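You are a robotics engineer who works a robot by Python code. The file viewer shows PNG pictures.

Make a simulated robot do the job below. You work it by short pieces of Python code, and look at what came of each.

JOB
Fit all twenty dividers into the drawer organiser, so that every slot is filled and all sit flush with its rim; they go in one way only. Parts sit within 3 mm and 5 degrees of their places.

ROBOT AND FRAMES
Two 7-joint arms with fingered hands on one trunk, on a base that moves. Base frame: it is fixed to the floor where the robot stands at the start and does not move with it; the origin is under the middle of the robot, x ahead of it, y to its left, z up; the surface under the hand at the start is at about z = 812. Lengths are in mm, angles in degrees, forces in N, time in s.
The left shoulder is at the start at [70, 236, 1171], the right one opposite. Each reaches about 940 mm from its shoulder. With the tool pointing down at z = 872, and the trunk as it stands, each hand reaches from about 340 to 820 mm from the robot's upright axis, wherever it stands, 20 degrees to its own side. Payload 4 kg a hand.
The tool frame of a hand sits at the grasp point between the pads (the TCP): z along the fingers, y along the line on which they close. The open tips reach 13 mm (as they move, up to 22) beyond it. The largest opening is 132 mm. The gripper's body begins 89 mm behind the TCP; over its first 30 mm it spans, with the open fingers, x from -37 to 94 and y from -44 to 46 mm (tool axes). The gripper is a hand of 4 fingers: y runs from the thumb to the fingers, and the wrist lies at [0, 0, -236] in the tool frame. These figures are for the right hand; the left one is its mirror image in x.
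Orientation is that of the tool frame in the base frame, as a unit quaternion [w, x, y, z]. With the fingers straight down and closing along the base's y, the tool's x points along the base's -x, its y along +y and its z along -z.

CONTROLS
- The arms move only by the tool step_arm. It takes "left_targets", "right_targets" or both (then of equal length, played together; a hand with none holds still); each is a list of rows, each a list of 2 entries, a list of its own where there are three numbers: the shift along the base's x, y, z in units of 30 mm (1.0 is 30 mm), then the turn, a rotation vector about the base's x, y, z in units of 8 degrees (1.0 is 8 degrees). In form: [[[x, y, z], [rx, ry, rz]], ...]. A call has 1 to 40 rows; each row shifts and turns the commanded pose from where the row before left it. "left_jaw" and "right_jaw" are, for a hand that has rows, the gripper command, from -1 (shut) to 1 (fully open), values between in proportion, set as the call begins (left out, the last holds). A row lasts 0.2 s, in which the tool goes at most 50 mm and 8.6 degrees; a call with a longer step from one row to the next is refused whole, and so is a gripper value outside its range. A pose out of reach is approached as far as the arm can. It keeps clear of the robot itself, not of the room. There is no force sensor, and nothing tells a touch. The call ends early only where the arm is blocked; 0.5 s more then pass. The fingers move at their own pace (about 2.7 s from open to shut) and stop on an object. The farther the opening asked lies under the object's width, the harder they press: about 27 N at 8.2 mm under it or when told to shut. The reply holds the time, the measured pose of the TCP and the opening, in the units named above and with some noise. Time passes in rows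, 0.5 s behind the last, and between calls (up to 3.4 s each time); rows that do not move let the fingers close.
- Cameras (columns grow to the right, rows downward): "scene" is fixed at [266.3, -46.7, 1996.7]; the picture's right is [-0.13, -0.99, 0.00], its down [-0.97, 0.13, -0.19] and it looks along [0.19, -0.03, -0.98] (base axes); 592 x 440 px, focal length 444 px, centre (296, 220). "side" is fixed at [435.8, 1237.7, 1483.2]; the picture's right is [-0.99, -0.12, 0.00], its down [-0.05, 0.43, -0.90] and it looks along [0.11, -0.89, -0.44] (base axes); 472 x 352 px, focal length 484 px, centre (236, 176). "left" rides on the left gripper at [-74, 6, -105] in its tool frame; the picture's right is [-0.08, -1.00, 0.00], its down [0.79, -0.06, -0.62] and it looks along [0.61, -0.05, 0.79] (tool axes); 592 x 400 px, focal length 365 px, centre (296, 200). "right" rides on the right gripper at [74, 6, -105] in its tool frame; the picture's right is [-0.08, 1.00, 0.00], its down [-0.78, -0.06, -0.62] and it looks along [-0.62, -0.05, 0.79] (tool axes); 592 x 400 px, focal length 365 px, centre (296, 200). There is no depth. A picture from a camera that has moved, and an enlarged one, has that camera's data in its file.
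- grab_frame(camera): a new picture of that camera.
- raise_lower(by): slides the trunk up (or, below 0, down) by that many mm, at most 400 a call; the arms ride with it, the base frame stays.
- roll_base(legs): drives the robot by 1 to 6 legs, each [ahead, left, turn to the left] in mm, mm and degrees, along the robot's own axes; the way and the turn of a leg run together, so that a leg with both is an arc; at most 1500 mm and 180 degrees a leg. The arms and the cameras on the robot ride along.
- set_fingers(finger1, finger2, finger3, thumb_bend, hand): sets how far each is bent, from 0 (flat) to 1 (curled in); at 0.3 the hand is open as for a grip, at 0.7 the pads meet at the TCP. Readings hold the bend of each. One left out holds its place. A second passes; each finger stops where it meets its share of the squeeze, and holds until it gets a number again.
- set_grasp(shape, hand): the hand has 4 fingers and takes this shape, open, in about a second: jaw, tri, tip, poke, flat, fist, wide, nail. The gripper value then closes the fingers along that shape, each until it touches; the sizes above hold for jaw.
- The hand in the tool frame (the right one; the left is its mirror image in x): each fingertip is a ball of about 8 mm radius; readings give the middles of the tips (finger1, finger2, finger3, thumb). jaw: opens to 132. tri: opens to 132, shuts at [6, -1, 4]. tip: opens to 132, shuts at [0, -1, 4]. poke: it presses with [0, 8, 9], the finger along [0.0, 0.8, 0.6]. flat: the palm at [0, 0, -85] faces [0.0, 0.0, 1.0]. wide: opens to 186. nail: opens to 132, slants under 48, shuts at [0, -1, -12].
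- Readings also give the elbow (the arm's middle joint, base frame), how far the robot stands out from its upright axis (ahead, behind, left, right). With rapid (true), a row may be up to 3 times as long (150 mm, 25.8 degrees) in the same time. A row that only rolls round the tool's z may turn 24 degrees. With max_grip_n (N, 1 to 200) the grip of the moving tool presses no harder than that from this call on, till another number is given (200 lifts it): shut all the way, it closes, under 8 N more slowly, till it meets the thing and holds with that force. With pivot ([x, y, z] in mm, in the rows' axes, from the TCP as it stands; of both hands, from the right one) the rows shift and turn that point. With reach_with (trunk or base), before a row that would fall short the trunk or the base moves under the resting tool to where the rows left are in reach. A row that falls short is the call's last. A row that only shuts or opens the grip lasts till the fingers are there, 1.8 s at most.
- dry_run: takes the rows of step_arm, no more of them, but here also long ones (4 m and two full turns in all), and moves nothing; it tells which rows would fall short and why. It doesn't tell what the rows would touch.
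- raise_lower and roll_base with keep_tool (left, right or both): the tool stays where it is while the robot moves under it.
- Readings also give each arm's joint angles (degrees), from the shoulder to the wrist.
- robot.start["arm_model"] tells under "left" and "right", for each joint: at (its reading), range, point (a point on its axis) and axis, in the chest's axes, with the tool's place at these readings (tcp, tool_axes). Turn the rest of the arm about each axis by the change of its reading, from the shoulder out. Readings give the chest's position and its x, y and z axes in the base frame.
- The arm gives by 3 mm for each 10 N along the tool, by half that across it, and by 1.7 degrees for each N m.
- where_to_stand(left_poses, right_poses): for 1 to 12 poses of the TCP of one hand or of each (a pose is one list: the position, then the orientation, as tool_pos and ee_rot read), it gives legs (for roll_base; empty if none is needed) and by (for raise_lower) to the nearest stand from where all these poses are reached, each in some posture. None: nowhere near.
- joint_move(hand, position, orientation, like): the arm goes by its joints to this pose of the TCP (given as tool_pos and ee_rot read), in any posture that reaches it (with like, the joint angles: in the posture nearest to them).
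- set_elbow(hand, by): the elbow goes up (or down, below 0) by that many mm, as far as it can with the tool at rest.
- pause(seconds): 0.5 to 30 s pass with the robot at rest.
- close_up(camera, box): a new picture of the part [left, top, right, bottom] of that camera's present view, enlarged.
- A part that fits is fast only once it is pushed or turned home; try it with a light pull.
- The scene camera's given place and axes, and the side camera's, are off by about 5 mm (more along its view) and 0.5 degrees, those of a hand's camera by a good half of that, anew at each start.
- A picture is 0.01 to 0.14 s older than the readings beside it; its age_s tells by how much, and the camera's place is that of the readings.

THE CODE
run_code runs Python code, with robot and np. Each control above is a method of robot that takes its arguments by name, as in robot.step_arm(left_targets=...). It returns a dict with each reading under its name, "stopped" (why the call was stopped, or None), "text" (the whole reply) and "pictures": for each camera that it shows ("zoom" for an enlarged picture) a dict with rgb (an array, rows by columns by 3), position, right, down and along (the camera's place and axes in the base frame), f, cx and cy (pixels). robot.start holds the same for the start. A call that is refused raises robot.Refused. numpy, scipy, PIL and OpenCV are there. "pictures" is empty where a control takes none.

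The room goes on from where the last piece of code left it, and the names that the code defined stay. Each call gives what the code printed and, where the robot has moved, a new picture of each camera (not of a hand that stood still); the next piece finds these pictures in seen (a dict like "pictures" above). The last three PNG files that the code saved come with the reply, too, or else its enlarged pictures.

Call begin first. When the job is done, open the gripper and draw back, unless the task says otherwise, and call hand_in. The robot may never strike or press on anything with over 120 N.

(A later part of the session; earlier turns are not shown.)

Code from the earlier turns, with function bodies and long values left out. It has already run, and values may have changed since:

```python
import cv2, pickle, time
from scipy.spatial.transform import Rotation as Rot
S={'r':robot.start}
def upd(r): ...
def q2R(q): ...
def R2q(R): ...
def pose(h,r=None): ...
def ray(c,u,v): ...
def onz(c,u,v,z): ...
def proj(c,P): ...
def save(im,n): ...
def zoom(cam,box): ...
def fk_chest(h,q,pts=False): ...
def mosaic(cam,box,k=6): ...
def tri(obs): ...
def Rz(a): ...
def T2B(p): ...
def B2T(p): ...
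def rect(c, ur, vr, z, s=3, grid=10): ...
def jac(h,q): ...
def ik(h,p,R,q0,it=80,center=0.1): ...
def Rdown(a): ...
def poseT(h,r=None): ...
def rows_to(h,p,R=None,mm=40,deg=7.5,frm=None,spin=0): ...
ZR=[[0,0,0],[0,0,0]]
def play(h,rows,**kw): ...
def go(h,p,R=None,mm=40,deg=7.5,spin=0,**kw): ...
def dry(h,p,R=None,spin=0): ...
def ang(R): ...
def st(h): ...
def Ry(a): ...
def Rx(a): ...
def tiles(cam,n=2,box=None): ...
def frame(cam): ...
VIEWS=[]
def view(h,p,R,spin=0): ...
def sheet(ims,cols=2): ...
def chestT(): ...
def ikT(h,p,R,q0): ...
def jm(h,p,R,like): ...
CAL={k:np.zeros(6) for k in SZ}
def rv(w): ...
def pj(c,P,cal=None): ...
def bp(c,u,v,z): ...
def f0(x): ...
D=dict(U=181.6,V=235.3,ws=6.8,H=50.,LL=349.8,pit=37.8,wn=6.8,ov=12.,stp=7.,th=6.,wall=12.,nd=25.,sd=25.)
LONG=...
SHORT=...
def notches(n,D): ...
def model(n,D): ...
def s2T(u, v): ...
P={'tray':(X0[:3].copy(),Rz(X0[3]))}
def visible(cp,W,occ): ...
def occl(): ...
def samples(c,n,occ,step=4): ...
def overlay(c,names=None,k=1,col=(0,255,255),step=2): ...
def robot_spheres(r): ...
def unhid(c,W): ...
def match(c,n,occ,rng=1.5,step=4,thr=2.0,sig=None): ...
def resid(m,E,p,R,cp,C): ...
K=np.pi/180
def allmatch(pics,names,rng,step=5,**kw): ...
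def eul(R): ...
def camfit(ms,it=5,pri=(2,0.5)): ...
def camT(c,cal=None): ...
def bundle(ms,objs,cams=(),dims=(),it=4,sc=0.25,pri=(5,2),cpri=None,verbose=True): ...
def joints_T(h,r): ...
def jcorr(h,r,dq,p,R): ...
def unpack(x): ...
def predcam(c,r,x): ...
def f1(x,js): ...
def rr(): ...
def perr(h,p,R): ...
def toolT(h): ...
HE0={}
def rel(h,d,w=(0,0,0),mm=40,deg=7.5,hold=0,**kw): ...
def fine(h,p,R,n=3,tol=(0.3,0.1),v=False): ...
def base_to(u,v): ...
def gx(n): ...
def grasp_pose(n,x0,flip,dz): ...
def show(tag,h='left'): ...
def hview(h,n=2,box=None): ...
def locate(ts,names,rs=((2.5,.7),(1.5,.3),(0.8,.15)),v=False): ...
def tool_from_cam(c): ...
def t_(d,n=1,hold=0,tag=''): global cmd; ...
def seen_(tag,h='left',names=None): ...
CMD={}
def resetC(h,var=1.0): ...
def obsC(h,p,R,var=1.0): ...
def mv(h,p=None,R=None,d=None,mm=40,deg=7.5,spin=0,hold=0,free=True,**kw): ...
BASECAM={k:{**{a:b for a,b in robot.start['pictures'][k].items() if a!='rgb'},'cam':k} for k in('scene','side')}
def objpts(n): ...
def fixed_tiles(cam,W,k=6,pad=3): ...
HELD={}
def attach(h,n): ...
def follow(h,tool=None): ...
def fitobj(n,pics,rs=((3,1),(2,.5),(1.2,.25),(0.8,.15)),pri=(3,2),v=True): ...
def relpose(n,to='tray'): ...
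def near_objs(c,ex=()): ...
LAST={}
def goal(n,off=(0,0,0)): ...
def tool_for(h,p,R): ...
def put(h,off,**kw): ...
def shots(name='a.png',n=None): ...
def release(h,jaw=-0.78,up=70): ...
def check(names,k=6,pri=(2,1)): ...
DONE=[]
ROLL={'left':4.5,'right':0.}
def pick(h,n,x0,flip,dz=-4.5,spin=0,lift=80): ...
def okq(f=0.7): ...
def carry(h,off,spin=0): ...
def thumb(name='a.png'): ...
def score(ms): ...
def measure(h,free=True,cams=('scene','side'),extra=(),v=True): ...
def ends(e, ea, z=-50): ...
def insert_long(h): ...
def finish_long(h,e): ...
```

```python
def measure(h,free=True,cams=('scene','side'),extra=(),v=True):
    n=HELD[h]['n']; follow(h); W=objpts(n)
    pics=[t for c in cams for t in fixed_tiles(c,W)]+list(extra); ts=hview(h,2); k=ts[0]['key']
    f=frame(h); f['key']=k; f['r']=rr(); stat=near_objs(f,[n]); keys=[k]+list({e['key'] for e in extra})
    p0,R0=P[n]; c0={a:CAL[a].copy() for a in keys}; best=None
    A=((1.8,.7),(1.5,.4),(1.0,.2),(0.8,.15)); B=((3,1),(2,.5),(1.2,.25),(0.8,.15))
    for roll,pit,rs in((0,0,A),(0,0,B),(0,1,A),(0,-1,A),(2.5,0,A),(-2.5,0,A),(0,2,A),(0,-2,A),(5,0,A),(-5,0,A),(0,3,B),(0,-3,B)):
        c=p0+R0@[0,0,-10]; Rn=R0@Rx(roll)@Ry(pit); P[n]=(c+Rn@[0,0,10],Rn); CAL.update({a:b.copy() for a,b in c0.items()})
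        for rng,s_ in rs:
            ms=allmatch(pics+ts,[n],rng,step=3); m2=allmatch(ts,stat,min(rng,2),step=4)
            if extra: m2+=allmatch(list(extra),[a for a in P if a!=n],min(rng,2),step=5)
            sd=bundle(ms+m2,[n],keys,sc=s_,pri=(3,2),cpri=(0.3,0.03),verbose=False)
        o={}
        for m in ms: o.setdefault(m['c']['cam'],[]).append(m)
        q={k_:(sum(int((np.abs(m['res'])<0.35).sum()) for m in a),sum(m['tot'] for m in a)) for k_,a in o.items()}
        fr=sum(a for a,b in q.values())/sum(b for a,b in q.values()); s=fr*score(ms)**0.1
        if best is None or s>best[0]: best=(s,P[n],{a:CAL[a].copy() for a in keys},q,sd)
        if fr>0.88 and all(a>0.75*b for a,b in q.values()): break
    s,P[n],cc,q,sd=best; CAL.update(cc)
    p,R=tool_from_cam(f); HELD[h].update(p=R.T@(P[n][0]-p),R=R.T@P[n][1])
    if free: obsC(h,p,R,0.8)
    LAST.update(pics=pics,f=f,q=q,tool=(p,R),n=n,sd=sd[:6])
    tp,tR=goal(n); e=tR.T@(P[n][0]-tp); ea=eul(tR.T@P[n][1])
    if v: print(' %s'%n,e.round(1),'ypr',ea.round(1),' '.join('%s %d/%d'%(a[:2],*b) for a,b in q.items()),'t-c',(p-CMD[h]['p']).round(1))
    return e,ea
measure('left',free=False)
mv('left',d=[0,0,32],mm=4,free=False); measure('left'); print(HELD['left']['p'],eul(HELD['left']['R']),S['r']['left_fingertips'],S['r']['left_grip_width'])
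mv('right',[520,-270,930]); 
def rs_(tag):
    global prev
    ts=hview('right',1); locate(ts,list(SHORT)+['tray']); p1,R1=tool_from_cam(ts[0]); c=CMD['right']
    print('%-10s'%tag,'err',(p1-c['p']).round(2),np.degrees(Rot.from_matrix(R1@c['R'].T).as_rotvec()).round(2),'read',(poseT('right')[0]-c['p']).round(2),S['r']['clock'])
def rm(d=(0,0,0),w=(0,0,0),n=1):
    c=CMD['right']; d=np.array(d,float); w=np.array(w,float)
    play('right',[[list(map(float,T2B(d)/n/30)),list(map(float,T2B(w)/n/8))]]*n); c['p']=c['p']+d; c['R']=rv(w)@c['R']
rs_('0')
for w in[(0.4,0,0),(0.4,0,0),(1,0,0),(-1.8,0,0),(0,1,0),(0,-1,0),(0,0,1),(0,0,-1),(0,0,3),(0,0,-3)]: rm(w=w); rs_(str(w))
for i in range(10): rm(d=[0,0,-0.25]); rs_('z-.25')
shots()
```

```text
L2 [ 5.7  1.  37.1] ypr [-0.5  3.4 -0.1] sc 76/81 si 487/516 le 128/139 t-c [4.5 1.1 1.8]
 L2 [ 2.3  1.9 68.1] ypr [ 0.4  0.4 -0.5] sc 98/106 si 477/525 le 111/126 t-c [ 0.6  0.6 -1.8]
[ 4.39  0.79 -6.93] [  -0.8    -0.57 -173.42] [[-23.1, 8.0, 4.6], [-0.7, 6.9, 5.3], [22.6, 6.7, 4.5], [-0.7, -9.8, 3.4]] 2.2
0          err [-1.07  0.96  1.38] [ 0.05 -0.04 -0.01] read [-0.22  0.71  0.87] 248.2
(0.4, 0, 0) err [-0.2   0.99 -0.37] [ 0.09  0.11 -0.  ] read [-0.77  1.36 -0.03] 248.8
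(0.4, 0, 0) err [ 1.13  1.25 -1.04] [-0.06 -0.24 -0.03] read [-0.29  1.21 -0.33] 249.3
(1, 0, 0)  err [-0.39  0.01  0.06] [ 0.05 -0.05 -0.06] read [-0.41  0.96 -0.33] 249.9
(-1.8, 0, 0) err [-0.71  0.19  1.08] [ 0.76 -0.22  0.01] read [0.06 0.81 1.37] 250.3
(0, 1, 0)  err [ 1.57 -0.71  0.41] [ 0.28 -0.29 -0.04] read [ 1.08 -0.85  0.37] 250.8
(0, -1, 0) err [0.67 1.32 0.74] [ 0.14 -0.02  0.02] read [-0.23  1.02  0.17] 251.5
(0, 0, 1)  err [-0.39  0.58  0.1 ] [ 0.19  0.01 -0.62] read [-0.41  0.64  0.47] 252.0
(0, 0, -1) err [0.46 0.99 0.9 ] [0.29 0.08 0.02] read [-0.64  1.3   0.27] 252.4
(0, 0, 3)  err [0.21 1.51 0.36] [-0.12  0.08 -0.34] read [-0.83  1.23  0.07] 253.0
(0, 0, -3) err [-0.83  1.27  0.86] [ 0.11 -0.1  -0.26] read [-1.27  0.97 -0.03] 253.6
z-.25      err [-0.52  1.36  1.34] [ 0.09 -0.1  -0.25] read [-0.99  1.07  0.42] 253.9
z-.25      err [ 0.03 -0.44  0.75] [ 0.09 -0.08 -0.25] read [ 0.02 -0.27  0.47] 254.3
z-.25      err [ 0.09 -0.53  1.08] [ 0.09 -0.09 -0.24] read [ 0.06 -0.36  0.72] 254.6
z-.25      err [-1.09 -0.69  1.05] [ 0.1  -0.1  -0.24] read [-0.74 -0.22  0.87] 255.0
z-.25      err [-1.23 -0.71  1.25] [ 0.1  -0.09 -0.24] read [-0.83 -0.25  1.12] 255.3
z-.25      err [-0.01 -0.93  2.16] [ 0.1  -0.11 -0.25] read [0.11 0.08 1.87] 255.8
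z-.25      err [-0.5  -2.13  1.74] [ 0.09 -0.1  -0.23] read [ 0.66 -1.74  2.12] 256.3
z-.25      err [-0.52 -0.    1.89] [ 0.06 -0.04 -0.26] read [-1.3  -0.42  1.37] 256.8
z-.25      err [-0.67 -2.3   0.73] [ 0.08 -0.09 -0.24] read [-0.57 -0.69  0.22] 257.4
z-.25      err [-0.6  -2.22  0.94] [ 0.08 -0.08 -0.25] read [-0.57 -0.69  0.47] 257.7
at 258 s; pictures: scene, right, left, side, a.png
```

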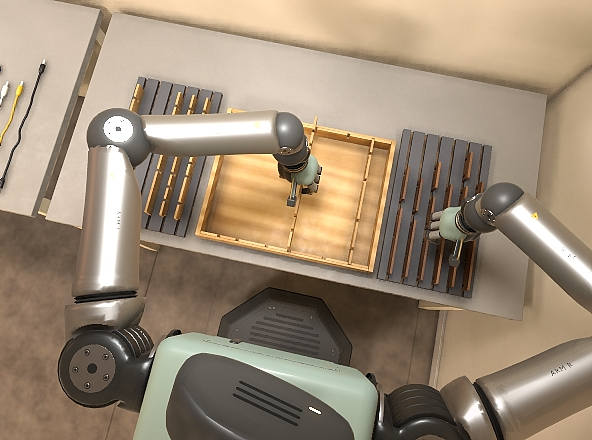

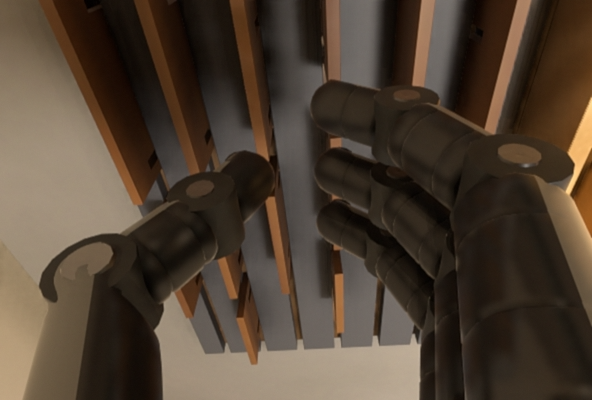

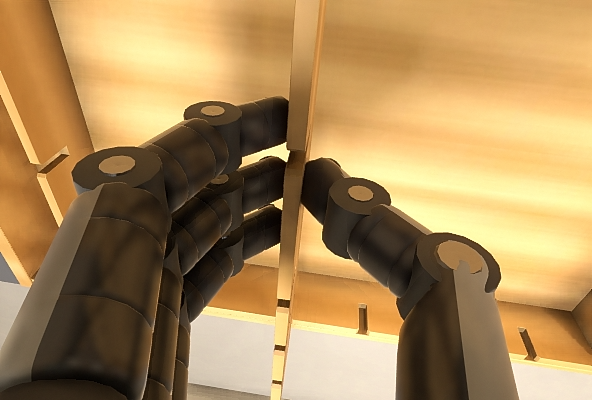

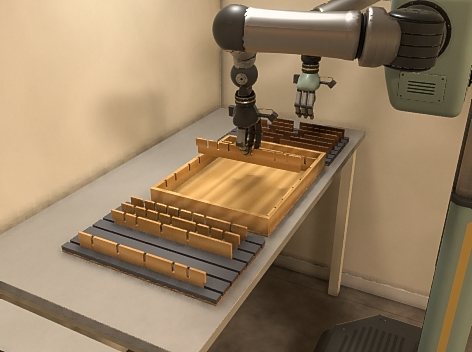

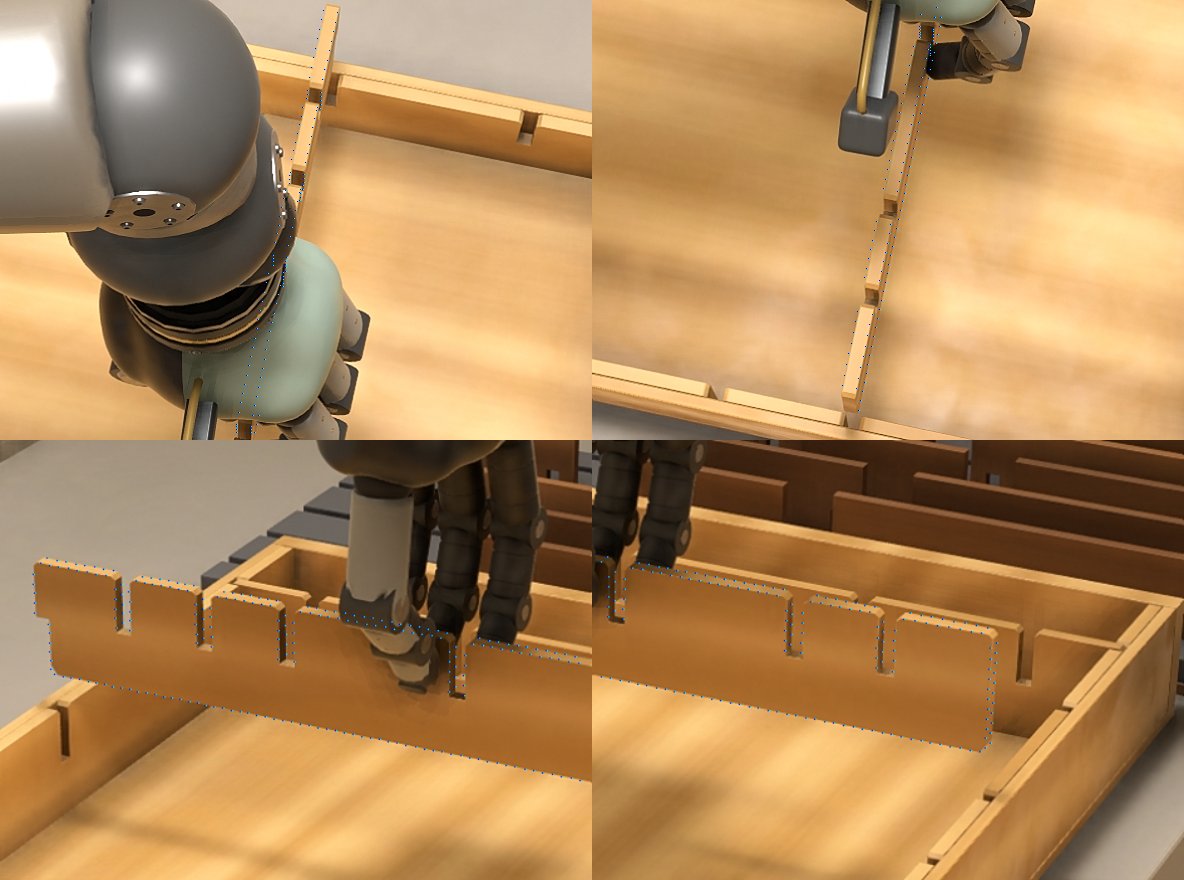

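```python
mv('right',[500,-290,1060])
def halfspan(n): return 172. if n in LONG else notches(n,D)[0]
def endstate(n,e,ea):
    R=Rot.from_euler('ZYX',ea,degrees=True).as_matrix(); L=halfspan(n)
    return np.array([e+R@[s*L,0,-50]+[-s*L,0,50] for s in(1,-1)])   # shift of each lower end from its seat
def hover(h,off,zs,tol=0.7,nmax=8):
    n=HELD[h]['n']
    for i in range(nmax):
        put(h,[off[0],off[1],zs[i%2]],mm=8); e,ea=measure(h); okq()
        ex=CMD[h]['p']-tool_for(h,*goal(n,[off[0],off[1],zs[i%2]]))[0]
        if i>0 and abs(ea[0])*K*halfspan(n)<0.8 and abs(ea[1])*K*halfspan(n)<1.5 and abs(ea[2])<1 and np.abs(ex[:2]).max()<tol: break
    else: print('  (hover not settled)')
    p,R=tool_for(h,*goal(n)); HELD[h].update(p0=p,R0=R)
def at(h,o,**kw):   # o: would-be offset of the part in its goal frame
    g=HELD[h]; return mv(h,g['p0']+goal(g['n'])[1]@np.array(o,float),g['R0'],free=False,**kw)
def servo(h,zg,du,o,step=4.5,nmax=10):
    n=HELD[h]['n']; o=np.array(o,float); o[0]=du; blocked=0
    for it in range(nmax):
        at(h,o,mm=2); e,ea=measure(h,free=False); okq(0.6); E=endstate(n,e,ea); top=E[:,2].max()
        if top<zg: return e,ea,o
        lag=top-o[2]; k=int(E[:,2].argmax())
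        if lag>2.5:
            lv=E[k,1] if abs(E[0,2]-E[1,2])>2 else E[:,1].mean()
            o[1]=np.clip(o[1]-0.8*lv,-3,3); o[0]=np.clip(o[0]-0.5*(E[k,0]-du),du-2.5,du+2.5); print('  caught',E.round(1).tolist(),'->',o.round(1))
            o[2]=top-3.5
        else: o[2]=max(top-step,zg-2.5)
    raise RuntimeError('stuck')
def insert_long(h):
    n=HELD[h]['n']; hover(h,[1.8,0],(61,55))
    e,ea,o=servo(h,45,1.8,[0,0,47])
    e,ea,o=servo(h,35,0.8,[0,0,31],step=8)
    e,ea,o=servo(h,21.5,0.0,[0,0,23],step=5)
    e,ea,o=servo(h,1.0,0.0,[0,0,-0.5],step=25,nmax=4)
    release(h); DONE.append(n); P[n]=goal(n)
try: insert_long('left')
finally: shots()
```

```text
L2 [ 2.  -0.2 60.2] ypr [-0.3  0.3 -0.1] sc 53/58 si 479/524 le 114/128 t-c [ 0.5 -0.4 -0. ]
 L2 [ 2.1  0.6 55.3] ypr [ 0.1 -0.1 -0. ] sc 47/56 si 470/520 le 108/126 t-c [ 2.  -0.  -1.6]
 L2 [ 3.5  0.6 57.8] ypr [ 0.2 -0.1  0.1] sc 48/56 si 482/526 le 117/128 t-c [ 0.3  1.3 -0.1]
 L2 [ 1.9  1.1 55.1] ypr [ 0.2 -0.2  0. ] sc 51/60 si 473/525 le 114/127 t-c [0.6 0.9 0.3]
 L2 [ 3.9  0.7 47.3] ypr [ 0.1 -0.7 -0.1] sc 48/56 si 485/521 le 113/126 t-c [ 1.6  1.5 -2.1]
 L2 [ 3.7  0.5 45.5] ypr [-0.1 -1.  -0.2] sc 50/56 si 482/520 le 109/125 t-c [ 0.2 -0.   1. ]
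  caught [[4.6, 0.1, 48.6], [4.6, 0.7, 42.4]] -> [ 0.4 -0.1 44.7]
 L2 [ 3.8  0.9 45.3] ypr [-0.1 -0.6 -0.6] sc 81/105 si 476/517 le 111/125 t-c [1.5 0.2 0.7]
 L2 [ 3.9  0.7 44.9] ypr [-0.1 -0.5 -0.4] sc 70/92 si 478/516 le 111/126 t-c [0.7 0.9 0.8]
  caught [[4.4, 0.1, 46.4], [4.4, 0.6, 43.4]] -> [-0.7 -0.2 42.6]
 L2 [ 3.8  0.  45. ] ypr [-0.2 -0.6 -0.1] sc 52/55 si 480/517 le 110/125 t-c [1.9 0.2 1.9]
  caught [[4.3, -0.7, 46.9], [4.4, 0.6, 43.2]] -> [-0.7  0.4 42.9]
 L2 [ 3.8  1.  45.2] ypr [-0.1 -0.7 -0.7] sc 82/106 si 479/513 le 111/124 t-c [1.2 0.5 2. ]
  caught [[4.3, 0.1, 47.2], [4.4, 0.6, 43.3]] -> [-0.7  0.3 43.4]
 L2 [ 3.7  0.9 45.4] ypr [-0.1 -0.7 -0.6] sc 84/106 si 478/514 le 105/124 t-c [1.1 0.5 1.8]
  caught [[4.3, 0.1, 47.6], [4.4, 0.6, 43.3]] -> [-0.7  0.2 43.7]
 L2 [ 3.7  1.  45.4] ypr [-0.1 -0.7 -0.7] sc 83/107 si 476/514 le 107/124 t-c [1.1 0.7 1.5]
  caught [[4.3, 0.1, 47.6], [4.4, 0.6, 43.3]] -> [-0.7  0.1 44.1]
 L2 [ 3.7  1.  45.4] ypr [-0.1 -0.7 -0.7] sc 82/107 si 478/514 le 108/124 t-c [1.1 0.7 1.5]
  caught [[4.3, 0.1, 47.6], [4.4, 0.6, 43.3]] -> [-0.7  0.  44.1]
 L2 [ 3.7  1.  45.4] ypr [-0.1 -0.7 -0.7] sc 84/107 si 479/514 le 110/124 t-c [1.1 0.8 1.5]
  caught [[4.3, 0.1, 47.6], [4.4, 0.6, 43.3]] -> [-0.7 -0.  44.1]
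Traceback (most recent call last):
  File "code37", line 36, in <module>
    try: insert_long('left')
         ~~~~~~~~~~~^^^^^^^^
  File "code37", line 31, in insert_long
    e,ea,o=servo(h,45,1.8,[0,0,47])
           ~~~~~^^^^^^^^^^^^^^^^^^^
  File "code37", line 28, in servo
    raise RuntimeError('stuck')
RuntimeError: stuck
at 267 s; pictures: scene, right, left, side, a.png
```

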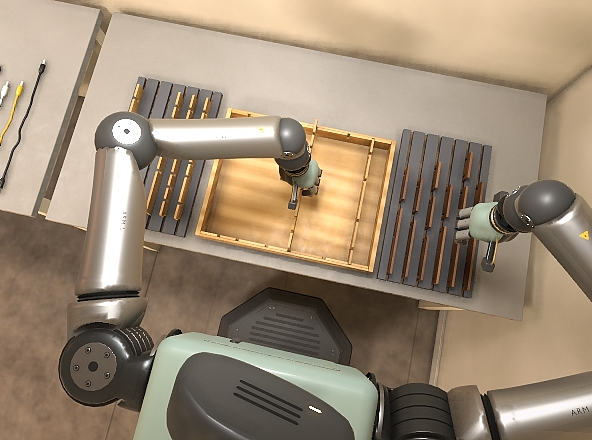

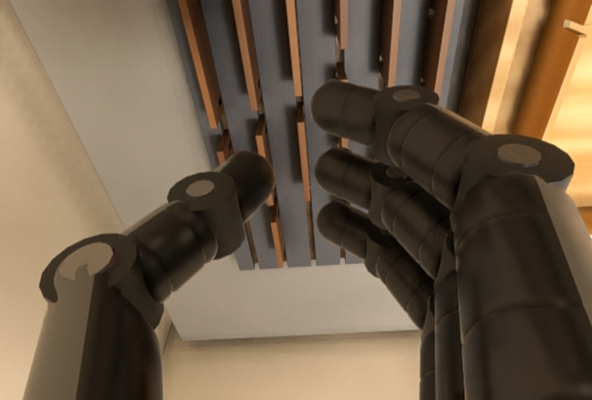

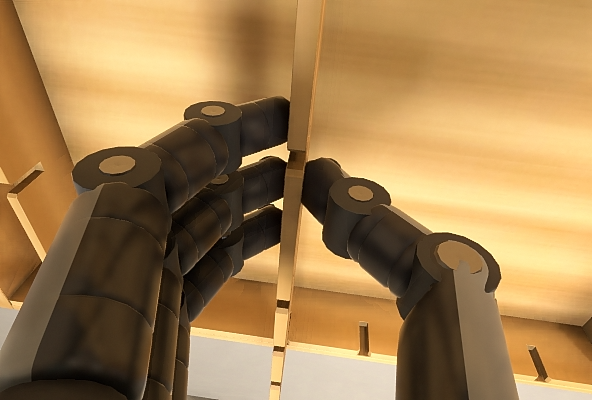

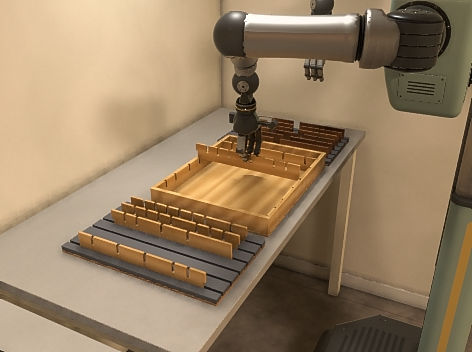

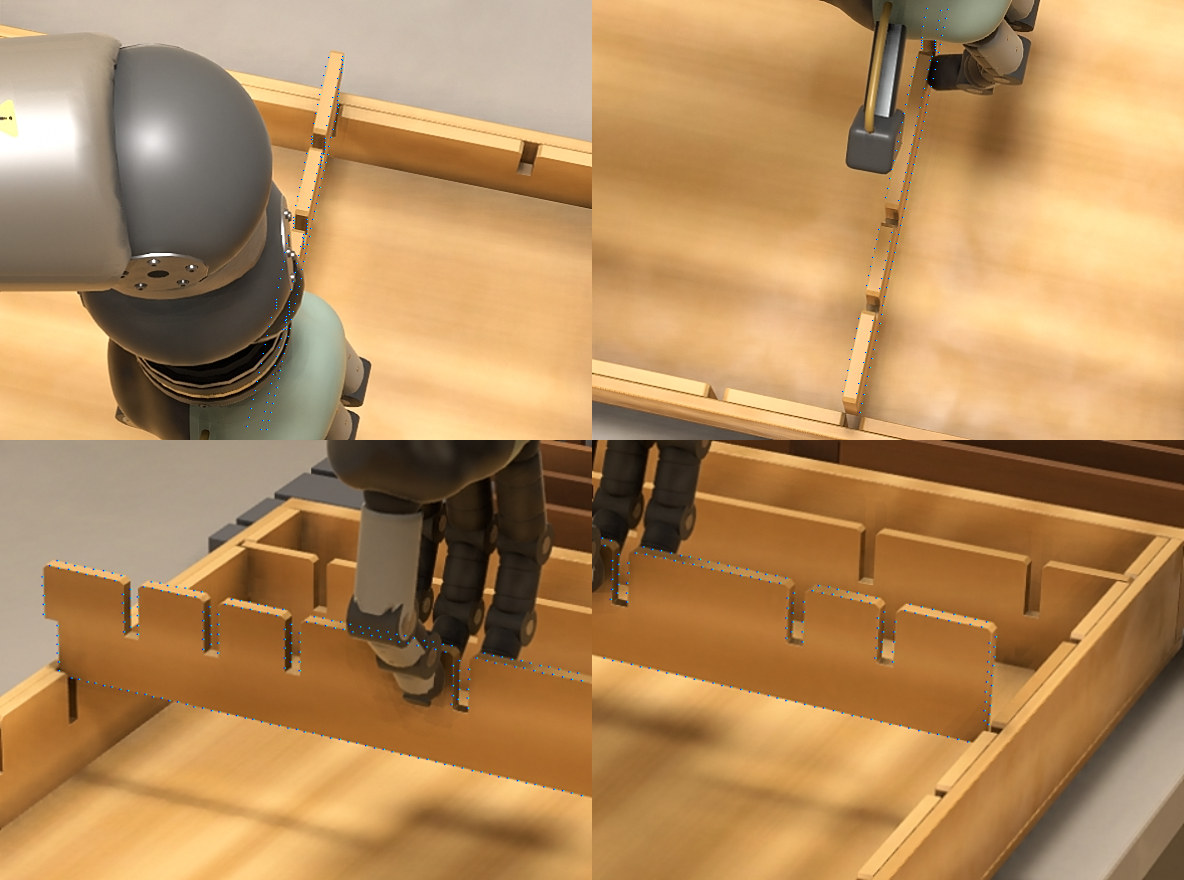

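```python
for v_ in(-1.2,-2.0,-0.5):
    at('left',[0,v_,42],mm=2); e,ea=measure('left',free=False); print(endstate('L2',e,ea).round(1).tolist())
    if e[0]<2.5: break
px=pj(BASECAM['scene'],goal('L2',[-172,0,0])[0]); z=zoom('scene',[px[0]-24,px[1]-18,px[0]+25,px[1]+18]); save(z['rgb'],'a.png')
```

```text
L2 [ 4.1 -0.6 43.9] ypr [-0.2 -0.3  0.6] sc 49/56 si 484/519 le 116/129 t-c [ 4.1 -0.6  2.1]
[[4.3, -0.7, 44.8], [4.3, 0.6, 43.0]]
 L2 [ 4.1 -0.6 43.6] ypr [-0.2 -0.2  0.6] sc 50/55 si 481/519 le 117/130 t-c [4.1 0.1 1.9]
[[4.3, -0.6, 44.2], [4.3, 0.5, 43.0]]
 L2 [ 4.   0.1 44.2] ypr [-0.2 -0.4 -0.1] sc 51/56 si 482/520 le 112/128 t-c [3.4 0.7 0.5]
[[4.3, -0.7, 45.2], [4.3, 0.6, 43.1]]
at 268 s; pictures: scene, side, a.png
```

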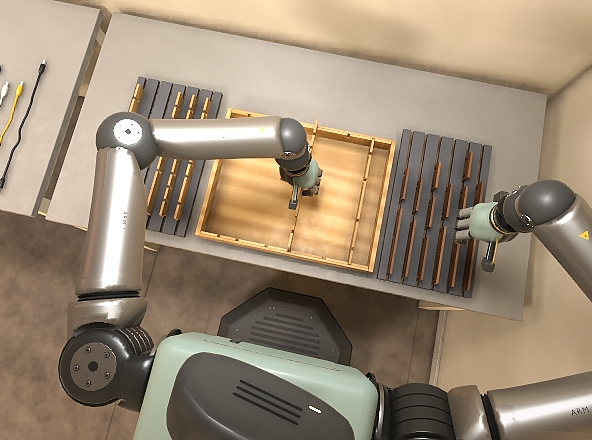

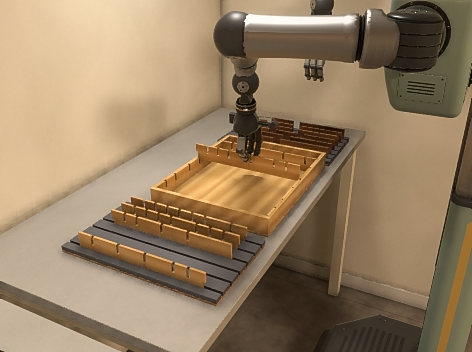

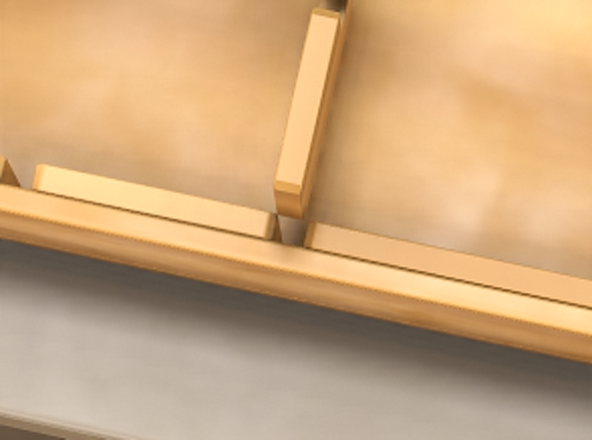

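```python
def insert_long(h):
    n=HELD[h]['n']
    for attempt in range(5):
        hover(h,[0.4,0],(61,55))
        at(h,[0.4,0,44],mm=2); e,ea=measure(h,free=False); E=endstate(n,e,ea)
        if E[:,2].max()<47 and E[:,0].max()<3.3 and np.abs(E[:,1]).max()<1.0: break
        print('  missed',E.round(1).tolist()); at(h,[max(0.4,e[0]-1),0,58],mm=4); measure(h)
    else: raise RuntimeError('no entry')
    e,ea,o=servo(h,34,0.2,[0,0,31],step=8,nmax=4)
    e,ea,o=servo(h,22,0.0,[0,0,20],step=5,nmax=4)
    e,ea,o=servo(h,1.0,0.0,[0,0,-0.5],step=25,nmax=4)
    release(h); DONE.append(n); P[n]=goal(n)
at('left',[4,0,46],mm=2); at('left',[4,0,60],mm=3); measure('left')
try: insert_long('left')
finally: shots()
```

```text
L2 [ 4.2  0.7 61.9] ypr [ 0.3 -0.3 -0.4] sc 86/93 si 474/524 le 111/125 t-c [-0.5  0.4  0.9]
 L2 [ 0.4  0.9 61.9] ypr [-0.2 -0.3 -0.3] sc 86/93 si 488/521 le 111/125 t-c [-0.1  0.1  1.6]
 L2 [ 1.  -0.5 55.7] ypr [-0.1  0.4 -0. ] sc 47/55 si 486/525 le 111/125 t-c [1.  0.3 1.2]
 L2 [ 1.5  1.2 61.5] ypr [-0.2 -0.1  0.2] sc 50/55 si 472/521 le 109/125 t-c [ 2.8  0.6 -1.1]
 L2 [ 0.8 -0.1 53.3] ypr [-0.2  0.   0.1] sc 45/51 si 350/526 le 109/125 t-c [ 0.2 -0.5 -1.4]
 L2 [ 1.  -1.4 42.9] ypr [0.1 1.2 0.7] sc 41/50 si 344/521 le 114/127 t-c [-0.6  0.3 -1.7]
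  missed [[-0.1, -0.7, 39.3], [0.0, -1.0, 46.6]]
 L2 [-0.3 -1.5 57.6] ypr [ 0. -0.  0.] sc 41/50 si 344/525 le 111/124 t-c [-1.8 -1.3 -0.1]
 L2 [ 0.9 -1.4 61.1] ypr [-0.  -0.1  0.1] sc 45/49 si 477/526 le 112/124 t-c [-0.9 -1.2 -0.3]
 L2 [ 0.6 -0.9 54.6] ypr [0.1 0.  0.1] sc 42/50 si 480/527 le 112/125 t-c [-0.   0.7 -1.6]
 L2 [ 0.8  0.7 59.8] ypr [ 0.  -0.1  0.1] sc 50/51 si 477/524 le 112/124 t-c [ 1.8  0.1 -1.4]
 L2 [ 1.8  0.3 53.8] ypr [0.1 0.  0.1] sc 44/50 si 478/524 le 110/125 t-c [ 0.7  2.  -0.3]
 L2 [ 0.9  1.9 60.8] ypr [ 0.  -0.1 -0.2] sc 82/94 si 472/520 le 111/124 t-c [-0.6 -0.6  1.3]
 L2 [-0.4 -0.7 55.3] ypr [ 0.  -0.  -0.3] sc 47/53 si 482/522 le 113/124 t-c [ 0.3 -1.   1.4]
 L2 [ 0.5  0.  60.6] ypr [ 0.   0.2 -0.1] sc 42/48 si 473/522 le 110/124 t-c [ 0.9  0.4 -1.6]
 L2 [ 2.8 -0.6 54.4] ypr [ 0.1  0.2 -0.2] sc 44/48 si 476/525 le 112/124 t-c [ 1.5 -1.5 -0.3]
  (hover not settled)
 L2 [ 0.  -1.5 45.8] ypr [-0.3  0.2  0.1] sc 42/51 si 484/521 le 109/125 t-c [ 0.8 -0.2  0.9]
  missed [[-0.2, -2.2, 45.2], [-0.2, -0.6, 46.5]]
 L2 [ 0.4 -1.5 58.8] ypr [-0.   0.2 -0.2] sc 45/51 si 473/525 le 111/125 t-c [0.1 0.7 0.1]
 L2 [ 1.1  0.9 61.1] ypr [ 0.  -0.2 -0. ] sc 50/52 si 480/523 le 113/126 t-c [ 0.1 -0.4 -0.6]
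 L2 [-0.   0.3 54.7] ypr [ 0.  -0.2  0. ] sc 44/51 si 479/523 le 109/125 t-c [-0.7  0.6  0.6]
 L2 [-0.1  0.  43.4] ypr [-0.  -0.2 -0. ] sc 45/51 si 481/519 le 112/125 t-c [ 0.8  1.6 -1.7]
 L2 [ 0.7  0.3 30.4] ypr [-0.  -0.2 -0.3] sc 48/51 si 470/510 le 110/125 t-c [ 2.1  0.1 -0.3]
 L2 [ 0.  -0.1 18.9] ypr [ 0.1 -2.1 -0.3] sc 49/52 si 456/496 le 106/119 t-c [ 1.  -2.  -0.4]
  caught [[1.7, -0.1, 25.1], [1.9, -0.6, 12.8]] -> [-0.9  0.1 20. ]
 L2 [-0.2 -0.  20.7] ypr [ 0.1 -1.5 -0.4] sc 48/51 si 466/497 le 108/121 t-c [ 2.1 -0.5 -2.1]
  caught [[1.0, -0.1, 25.2], [1.1, -0.6, 16.3]] -> [-1.4  0.1 21.6]
 L2 [-1.7 -0.1 20.8] ypr [ 0.1 -0.3 -0.3] sc 49/51 si 460/497 le 103/123 t-c [ 0.1  0.5 -0.8]
 L2 [-0.8  0.3  0.3] ypr [ 0.  -0.1 -0. ] sc 52/53 si 430/479 le 113/124 t-c [ 0.2  0.1 -0.1]
at 297 s; pictures: scene, left, side, a.png
```

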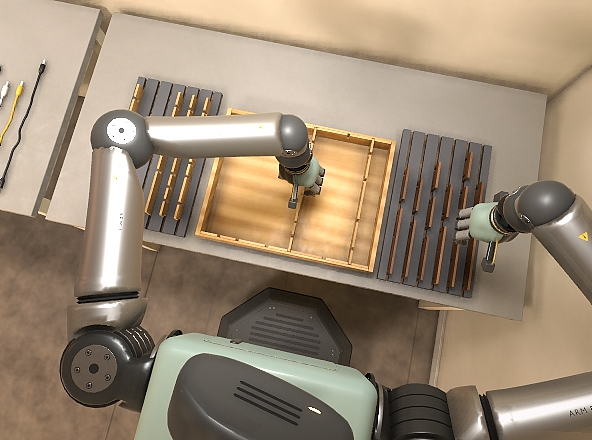

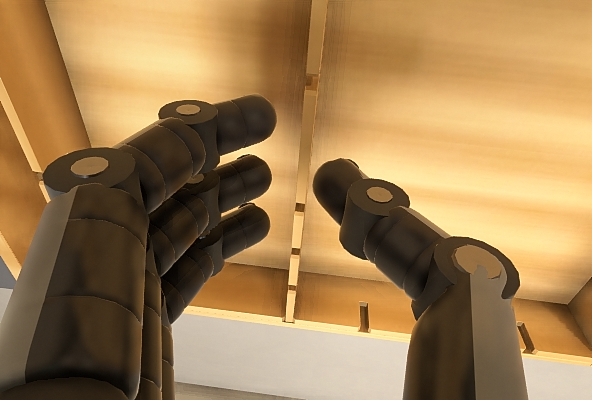

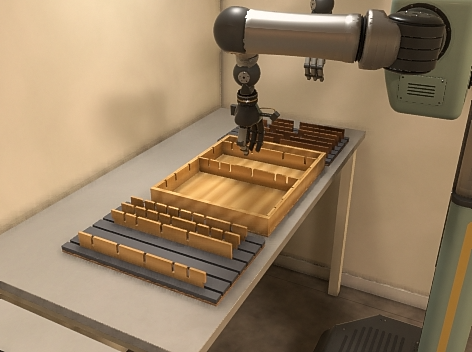

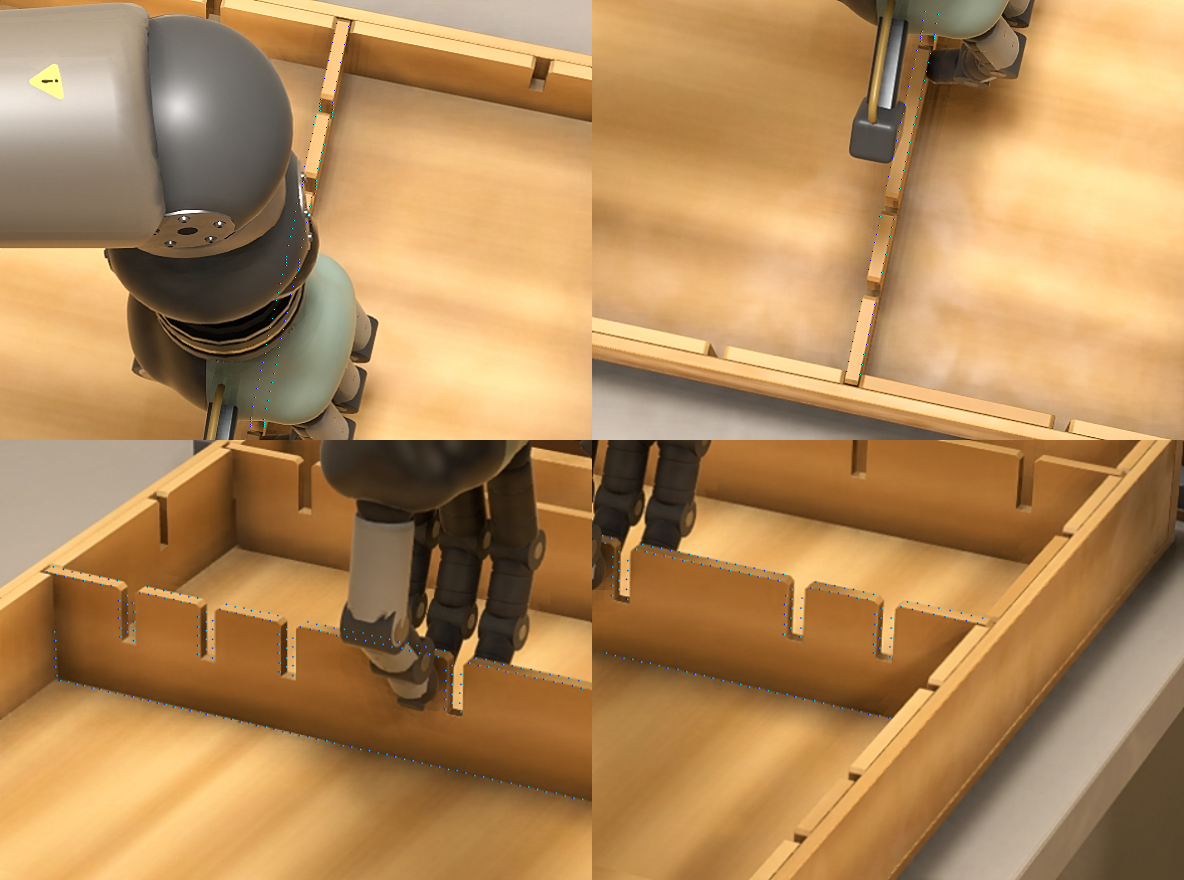

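```python
HEP={}
for h in('left','right'):
    a=[]
    for v in VIEWS:
        if v['cam']==h:
            p,C=camT(v['full'],np.zeros(6)); a.append((C@HE0[h].T).T@(p-poseT(h,v['r'])[0]))
    HEP[h]=np.median(a,0); print(h,HEP[h],np.std(a,0))
def toolT(h):
    c=frame(h); p,C=camT(c,np.zeros(6)); R=C@HE0[h].T; return p-R@HEP[h],R
def tool_from_cam(c):
    h=c['cam']; p,C=camT(c); R=C@(HE0[h]@rv(CAL[h][3:])).T; return p-R@(HEP[h]+HE0[h]@CAL[h][:3]),R
def insert_long(h):
    n=HELD[h]['n']
    for attempt in range(6):
        hover(h,[0.2,0],(60,55))
        at(h,[0.2,0,44],mm=2); e,ea=measure(h,free=False); E=endstate(n,e,ea)
        if E[:,2].max()<46.2 and E[:,0].max()<3.3 and np.abs(E[:,1]).max()<1.0: break
        print('  missed',E.round(1).tolist()); k=int(np.abs(E[:,1]).argmax())
        if E[:,0].max()<3.3 and np.abs(E[:,1]).max()<1.5:
            at(h,[0,-1.2*E[k,1],42.5],mm=2); e,ea=measure(h,free=False); E=endstate(n,e,ea)
            if E[:,2].max()<45.5 and E[:,0].max()<3.3 and np.abs(E[:,1]).max()<1.0: break
        at(h,[max(0.2,e[0]-1),0,58],mm=4); measure(h)
    else: raise RuntimeError('no entry')
    e,ea,o=servo(h,34,-0.5,[0,0,31],step=8,nmax=4)
    e,ea,o=servo(h,23,-1.0,[0,0,21],step=5,nmax=5)
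    e,ea,o=servo(h,1.0,-0.5,[0,0,-0.5],step=25,nmax=4)
    release(h); DONE.append(n); P[n]=goal(n)
try:
    mv('left',[596,489,940],Rdown(0)); check(['tray','L2','L3'])
    pick('left','L4',gx('L4'),0); carry('left',[0,0,80]); insert_long('left')
finally: shots()
```

```text
left [ -74.35    5.52 -104.78] [0.51 0.65 0.66]
right [  73.9     6.03 -104.85] [0.66 0.77 0.62]
  tray moved [-1.21  0.01 -0.02] [-0.    0.    0.01] (2290, 2359)
  L2 seat [0.35 0.32 0.15] [-0.   -0.02 -0.36] (991, 1051)
  L3 seat [-0.19  0.28  0.19] [-0.01 -0.01  0.06] (1313, 1337)
pick L4 e [ 1.12 -1.18 -0.7 ] w 3.2 3.2 lift e [-0.38 -1.59 -1.18]
 G [-4.94  0.84 -6.86] [   0.05    0.   -176.24] {'scene': (336, 344), 'side': (385, 426), 'left': (123, 123)}
left T [580.4 285.9 928.4] a 0.69 z [-0.29 -3.54] w 3.3 q [  95   42 -110  100  -70    3   58] elb [ 405.  515. 1329.] t 312.6
 L4 [-1.4  0.4 80.4] ypr [ 0.6 -0.   0.1] sc 287/295 si 436/471 le 121/121 t-c [-0.7  0.3  0.3]
 L4 [ 0.  -0.7 60.9] ypr [0.  0.1 0.1] sc 281/293 si 442/470 le 120/120 t-c [-0.2 -0.5  0.3]
 L4 [ 0.3 -0.6 56.4] ypr [ 0.1 -0.   0. ] sc 286/293 si 441/475 le 119/120 t-c [ 0.  -0.5  0.9]
 L4 [ 0.6  0.5 44. ] ypr [0.  0.4 0. ] sc 281/289 si 430/469 le 122/123 t-c [0.3 0.4 0.4]
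 L4 [ 0.2 -0.6 30.9] ypr [-0.2  0.2  0.2] sc 279/289 si 425/462 le 117/121 t-c [ 0.6 -0.7  0.3]
 L4 [-0.3 -0.2 20.2] ypr [-0.   0.2 -0.1] sc 281/297 si 393/451 le 110/112 t-c [ 0.4 -0.6 -0.3]
 L4 [-0.5 -0.1  0.2] ypr [-0.1 -0.   0. ] sc 279/285 si 273/302 le 110/110 t-c [-0.3 -0.6  1. ]
at 325 s; pictures: scene, left, side, a.png
```

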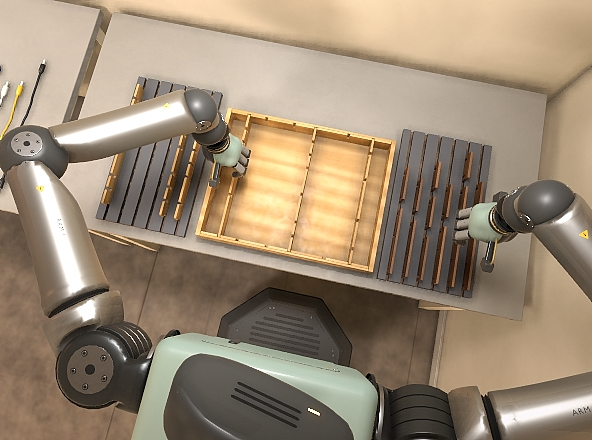

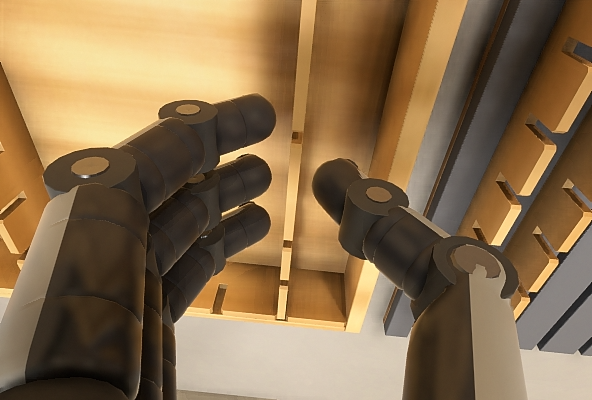

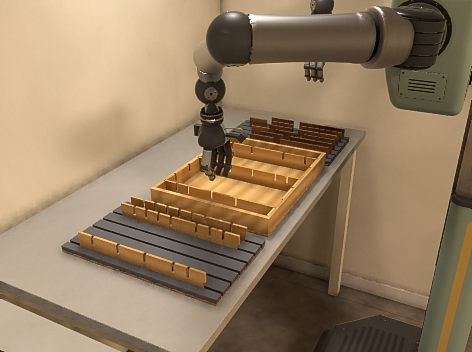

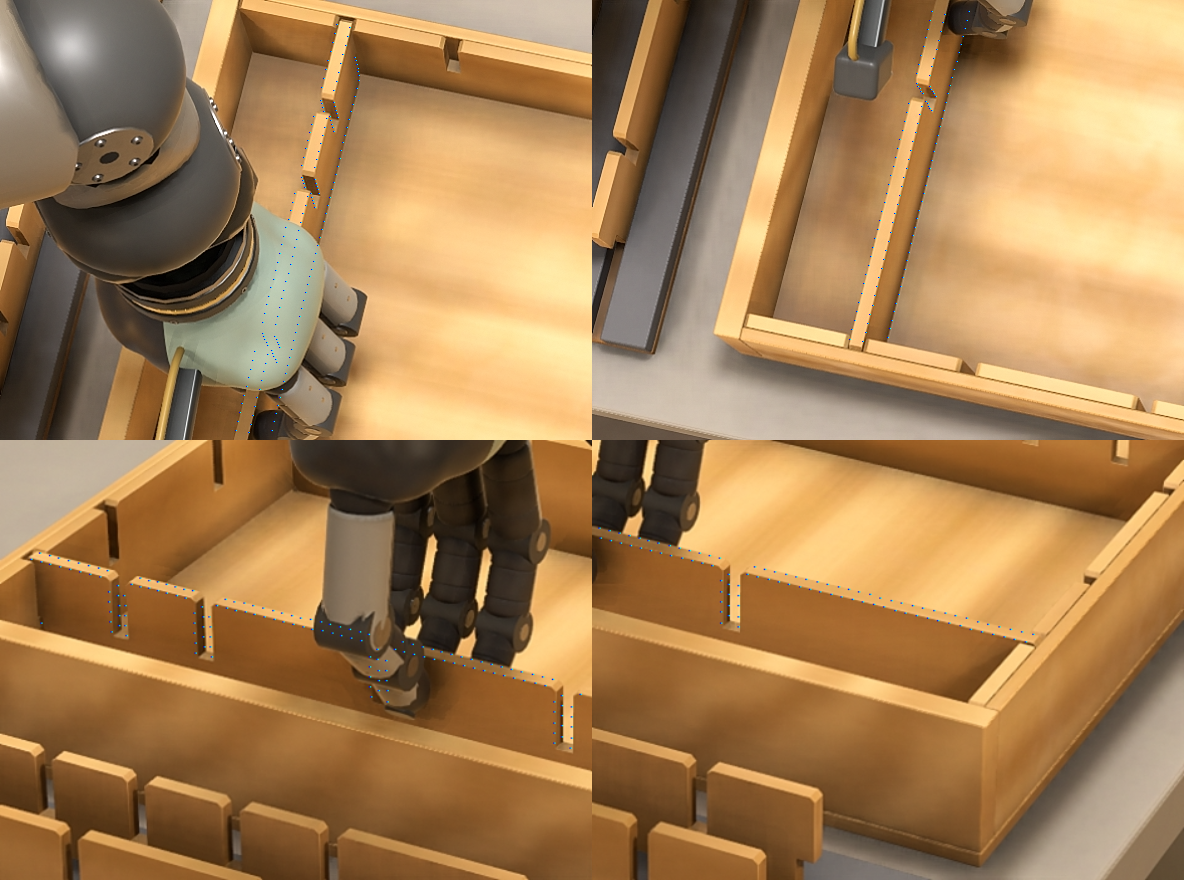

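```python
HEP['left']=np.array([-74.1,5.9,-104.9]); HEP['right']=np.array([74.1,5.9,-104.9])
def do_long(n):
    mv('left',[596,P[n][0][1],950],Rdown(0),spin=1); check(['tray']+DONE)
    pick('left',n,gx(n),1,lift=90); carry('left',[0,0,90],spin=-1); insert_long('left')
try: do_long('L5')
finally: shots()
```

```text
tray moved [-1.22  0.01  0.01] [-0.    0.01  0.02] (2426, 2484)
  L3 seat [-0.21  0.27  0.2 ] [-0.01 -0.01  0.06] (1304, 1329)
  L2 seat [0.35 0.33 0.12] [-0.   -0.02 -0.45] (1224, 1288)
  L4 seat [-0.42 -0.28  0.14] [-0.01 -0.01 -0.03] (674, 717)
pick L5 e [-0.59  1.19 -0.81] w 1.2 1.5 lift e [-2.65 -0.6  -1.23]
 G [-4.44  0.11 -5.87] [179.76   0.35 176.79] {'scene': (343, 358), 'side': (439, 468), 'left': (105, 105)}
left T [571.6   0.1 938. ] a -179.99 z [-0.21  3.22] w 1.5 q [ 105  -10 -124   79  -60   21  -91] elb [ 461.  220. 1380.] t 342.4
 L5 [-1.2 -3.8 88. ] ypr [ 0.1 -0.5 -1.6] sc 75/80 si 477/502 le 118/119 t-c [-0.3 -1.4 -0.5]
 L5 [ 0.5 -0.5 61.9] ypr [0.2 0.2 0.1] sc 78/80 si 473/503 le 117/117 t-c [ 0.3 -0.2  1. ]
 L5 [ 0.5 -0.6 55. ] ypr [0.2 0.2 0.2] sc 78/80 si 469/496 le 119/120 t-c [ 0.1 -0.5  0. ]
 L5 [ 0.4  0.  44.1] ypr [0.2 0.2 0. ] sc 75/79 si 470/494 le 113/120 t-c [0.3 0.  0.2]
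 L5 [ 0.1  0.3 31.1] ypr [0.4 0.8 0.3] sc 72/79 si 445/485 le 113/116 t-c [0.5 0.5 0.3]
 L5 [ 0.2 -0.7 20.4] ypr [0.  0.8 0.5] sc 71/80 si 446/477 le 117/118 t-c [ 1.1 -0.5 -0.5]
 L5 [-0.5 -0.4  0.1] ypr [-0.  -0.  -0.5] sc 75/79 si 304/334 le 102/118 t-c [ 0.1 -0.3  0.6]
at 356 s; pictures: scene, left, side, a.png
```

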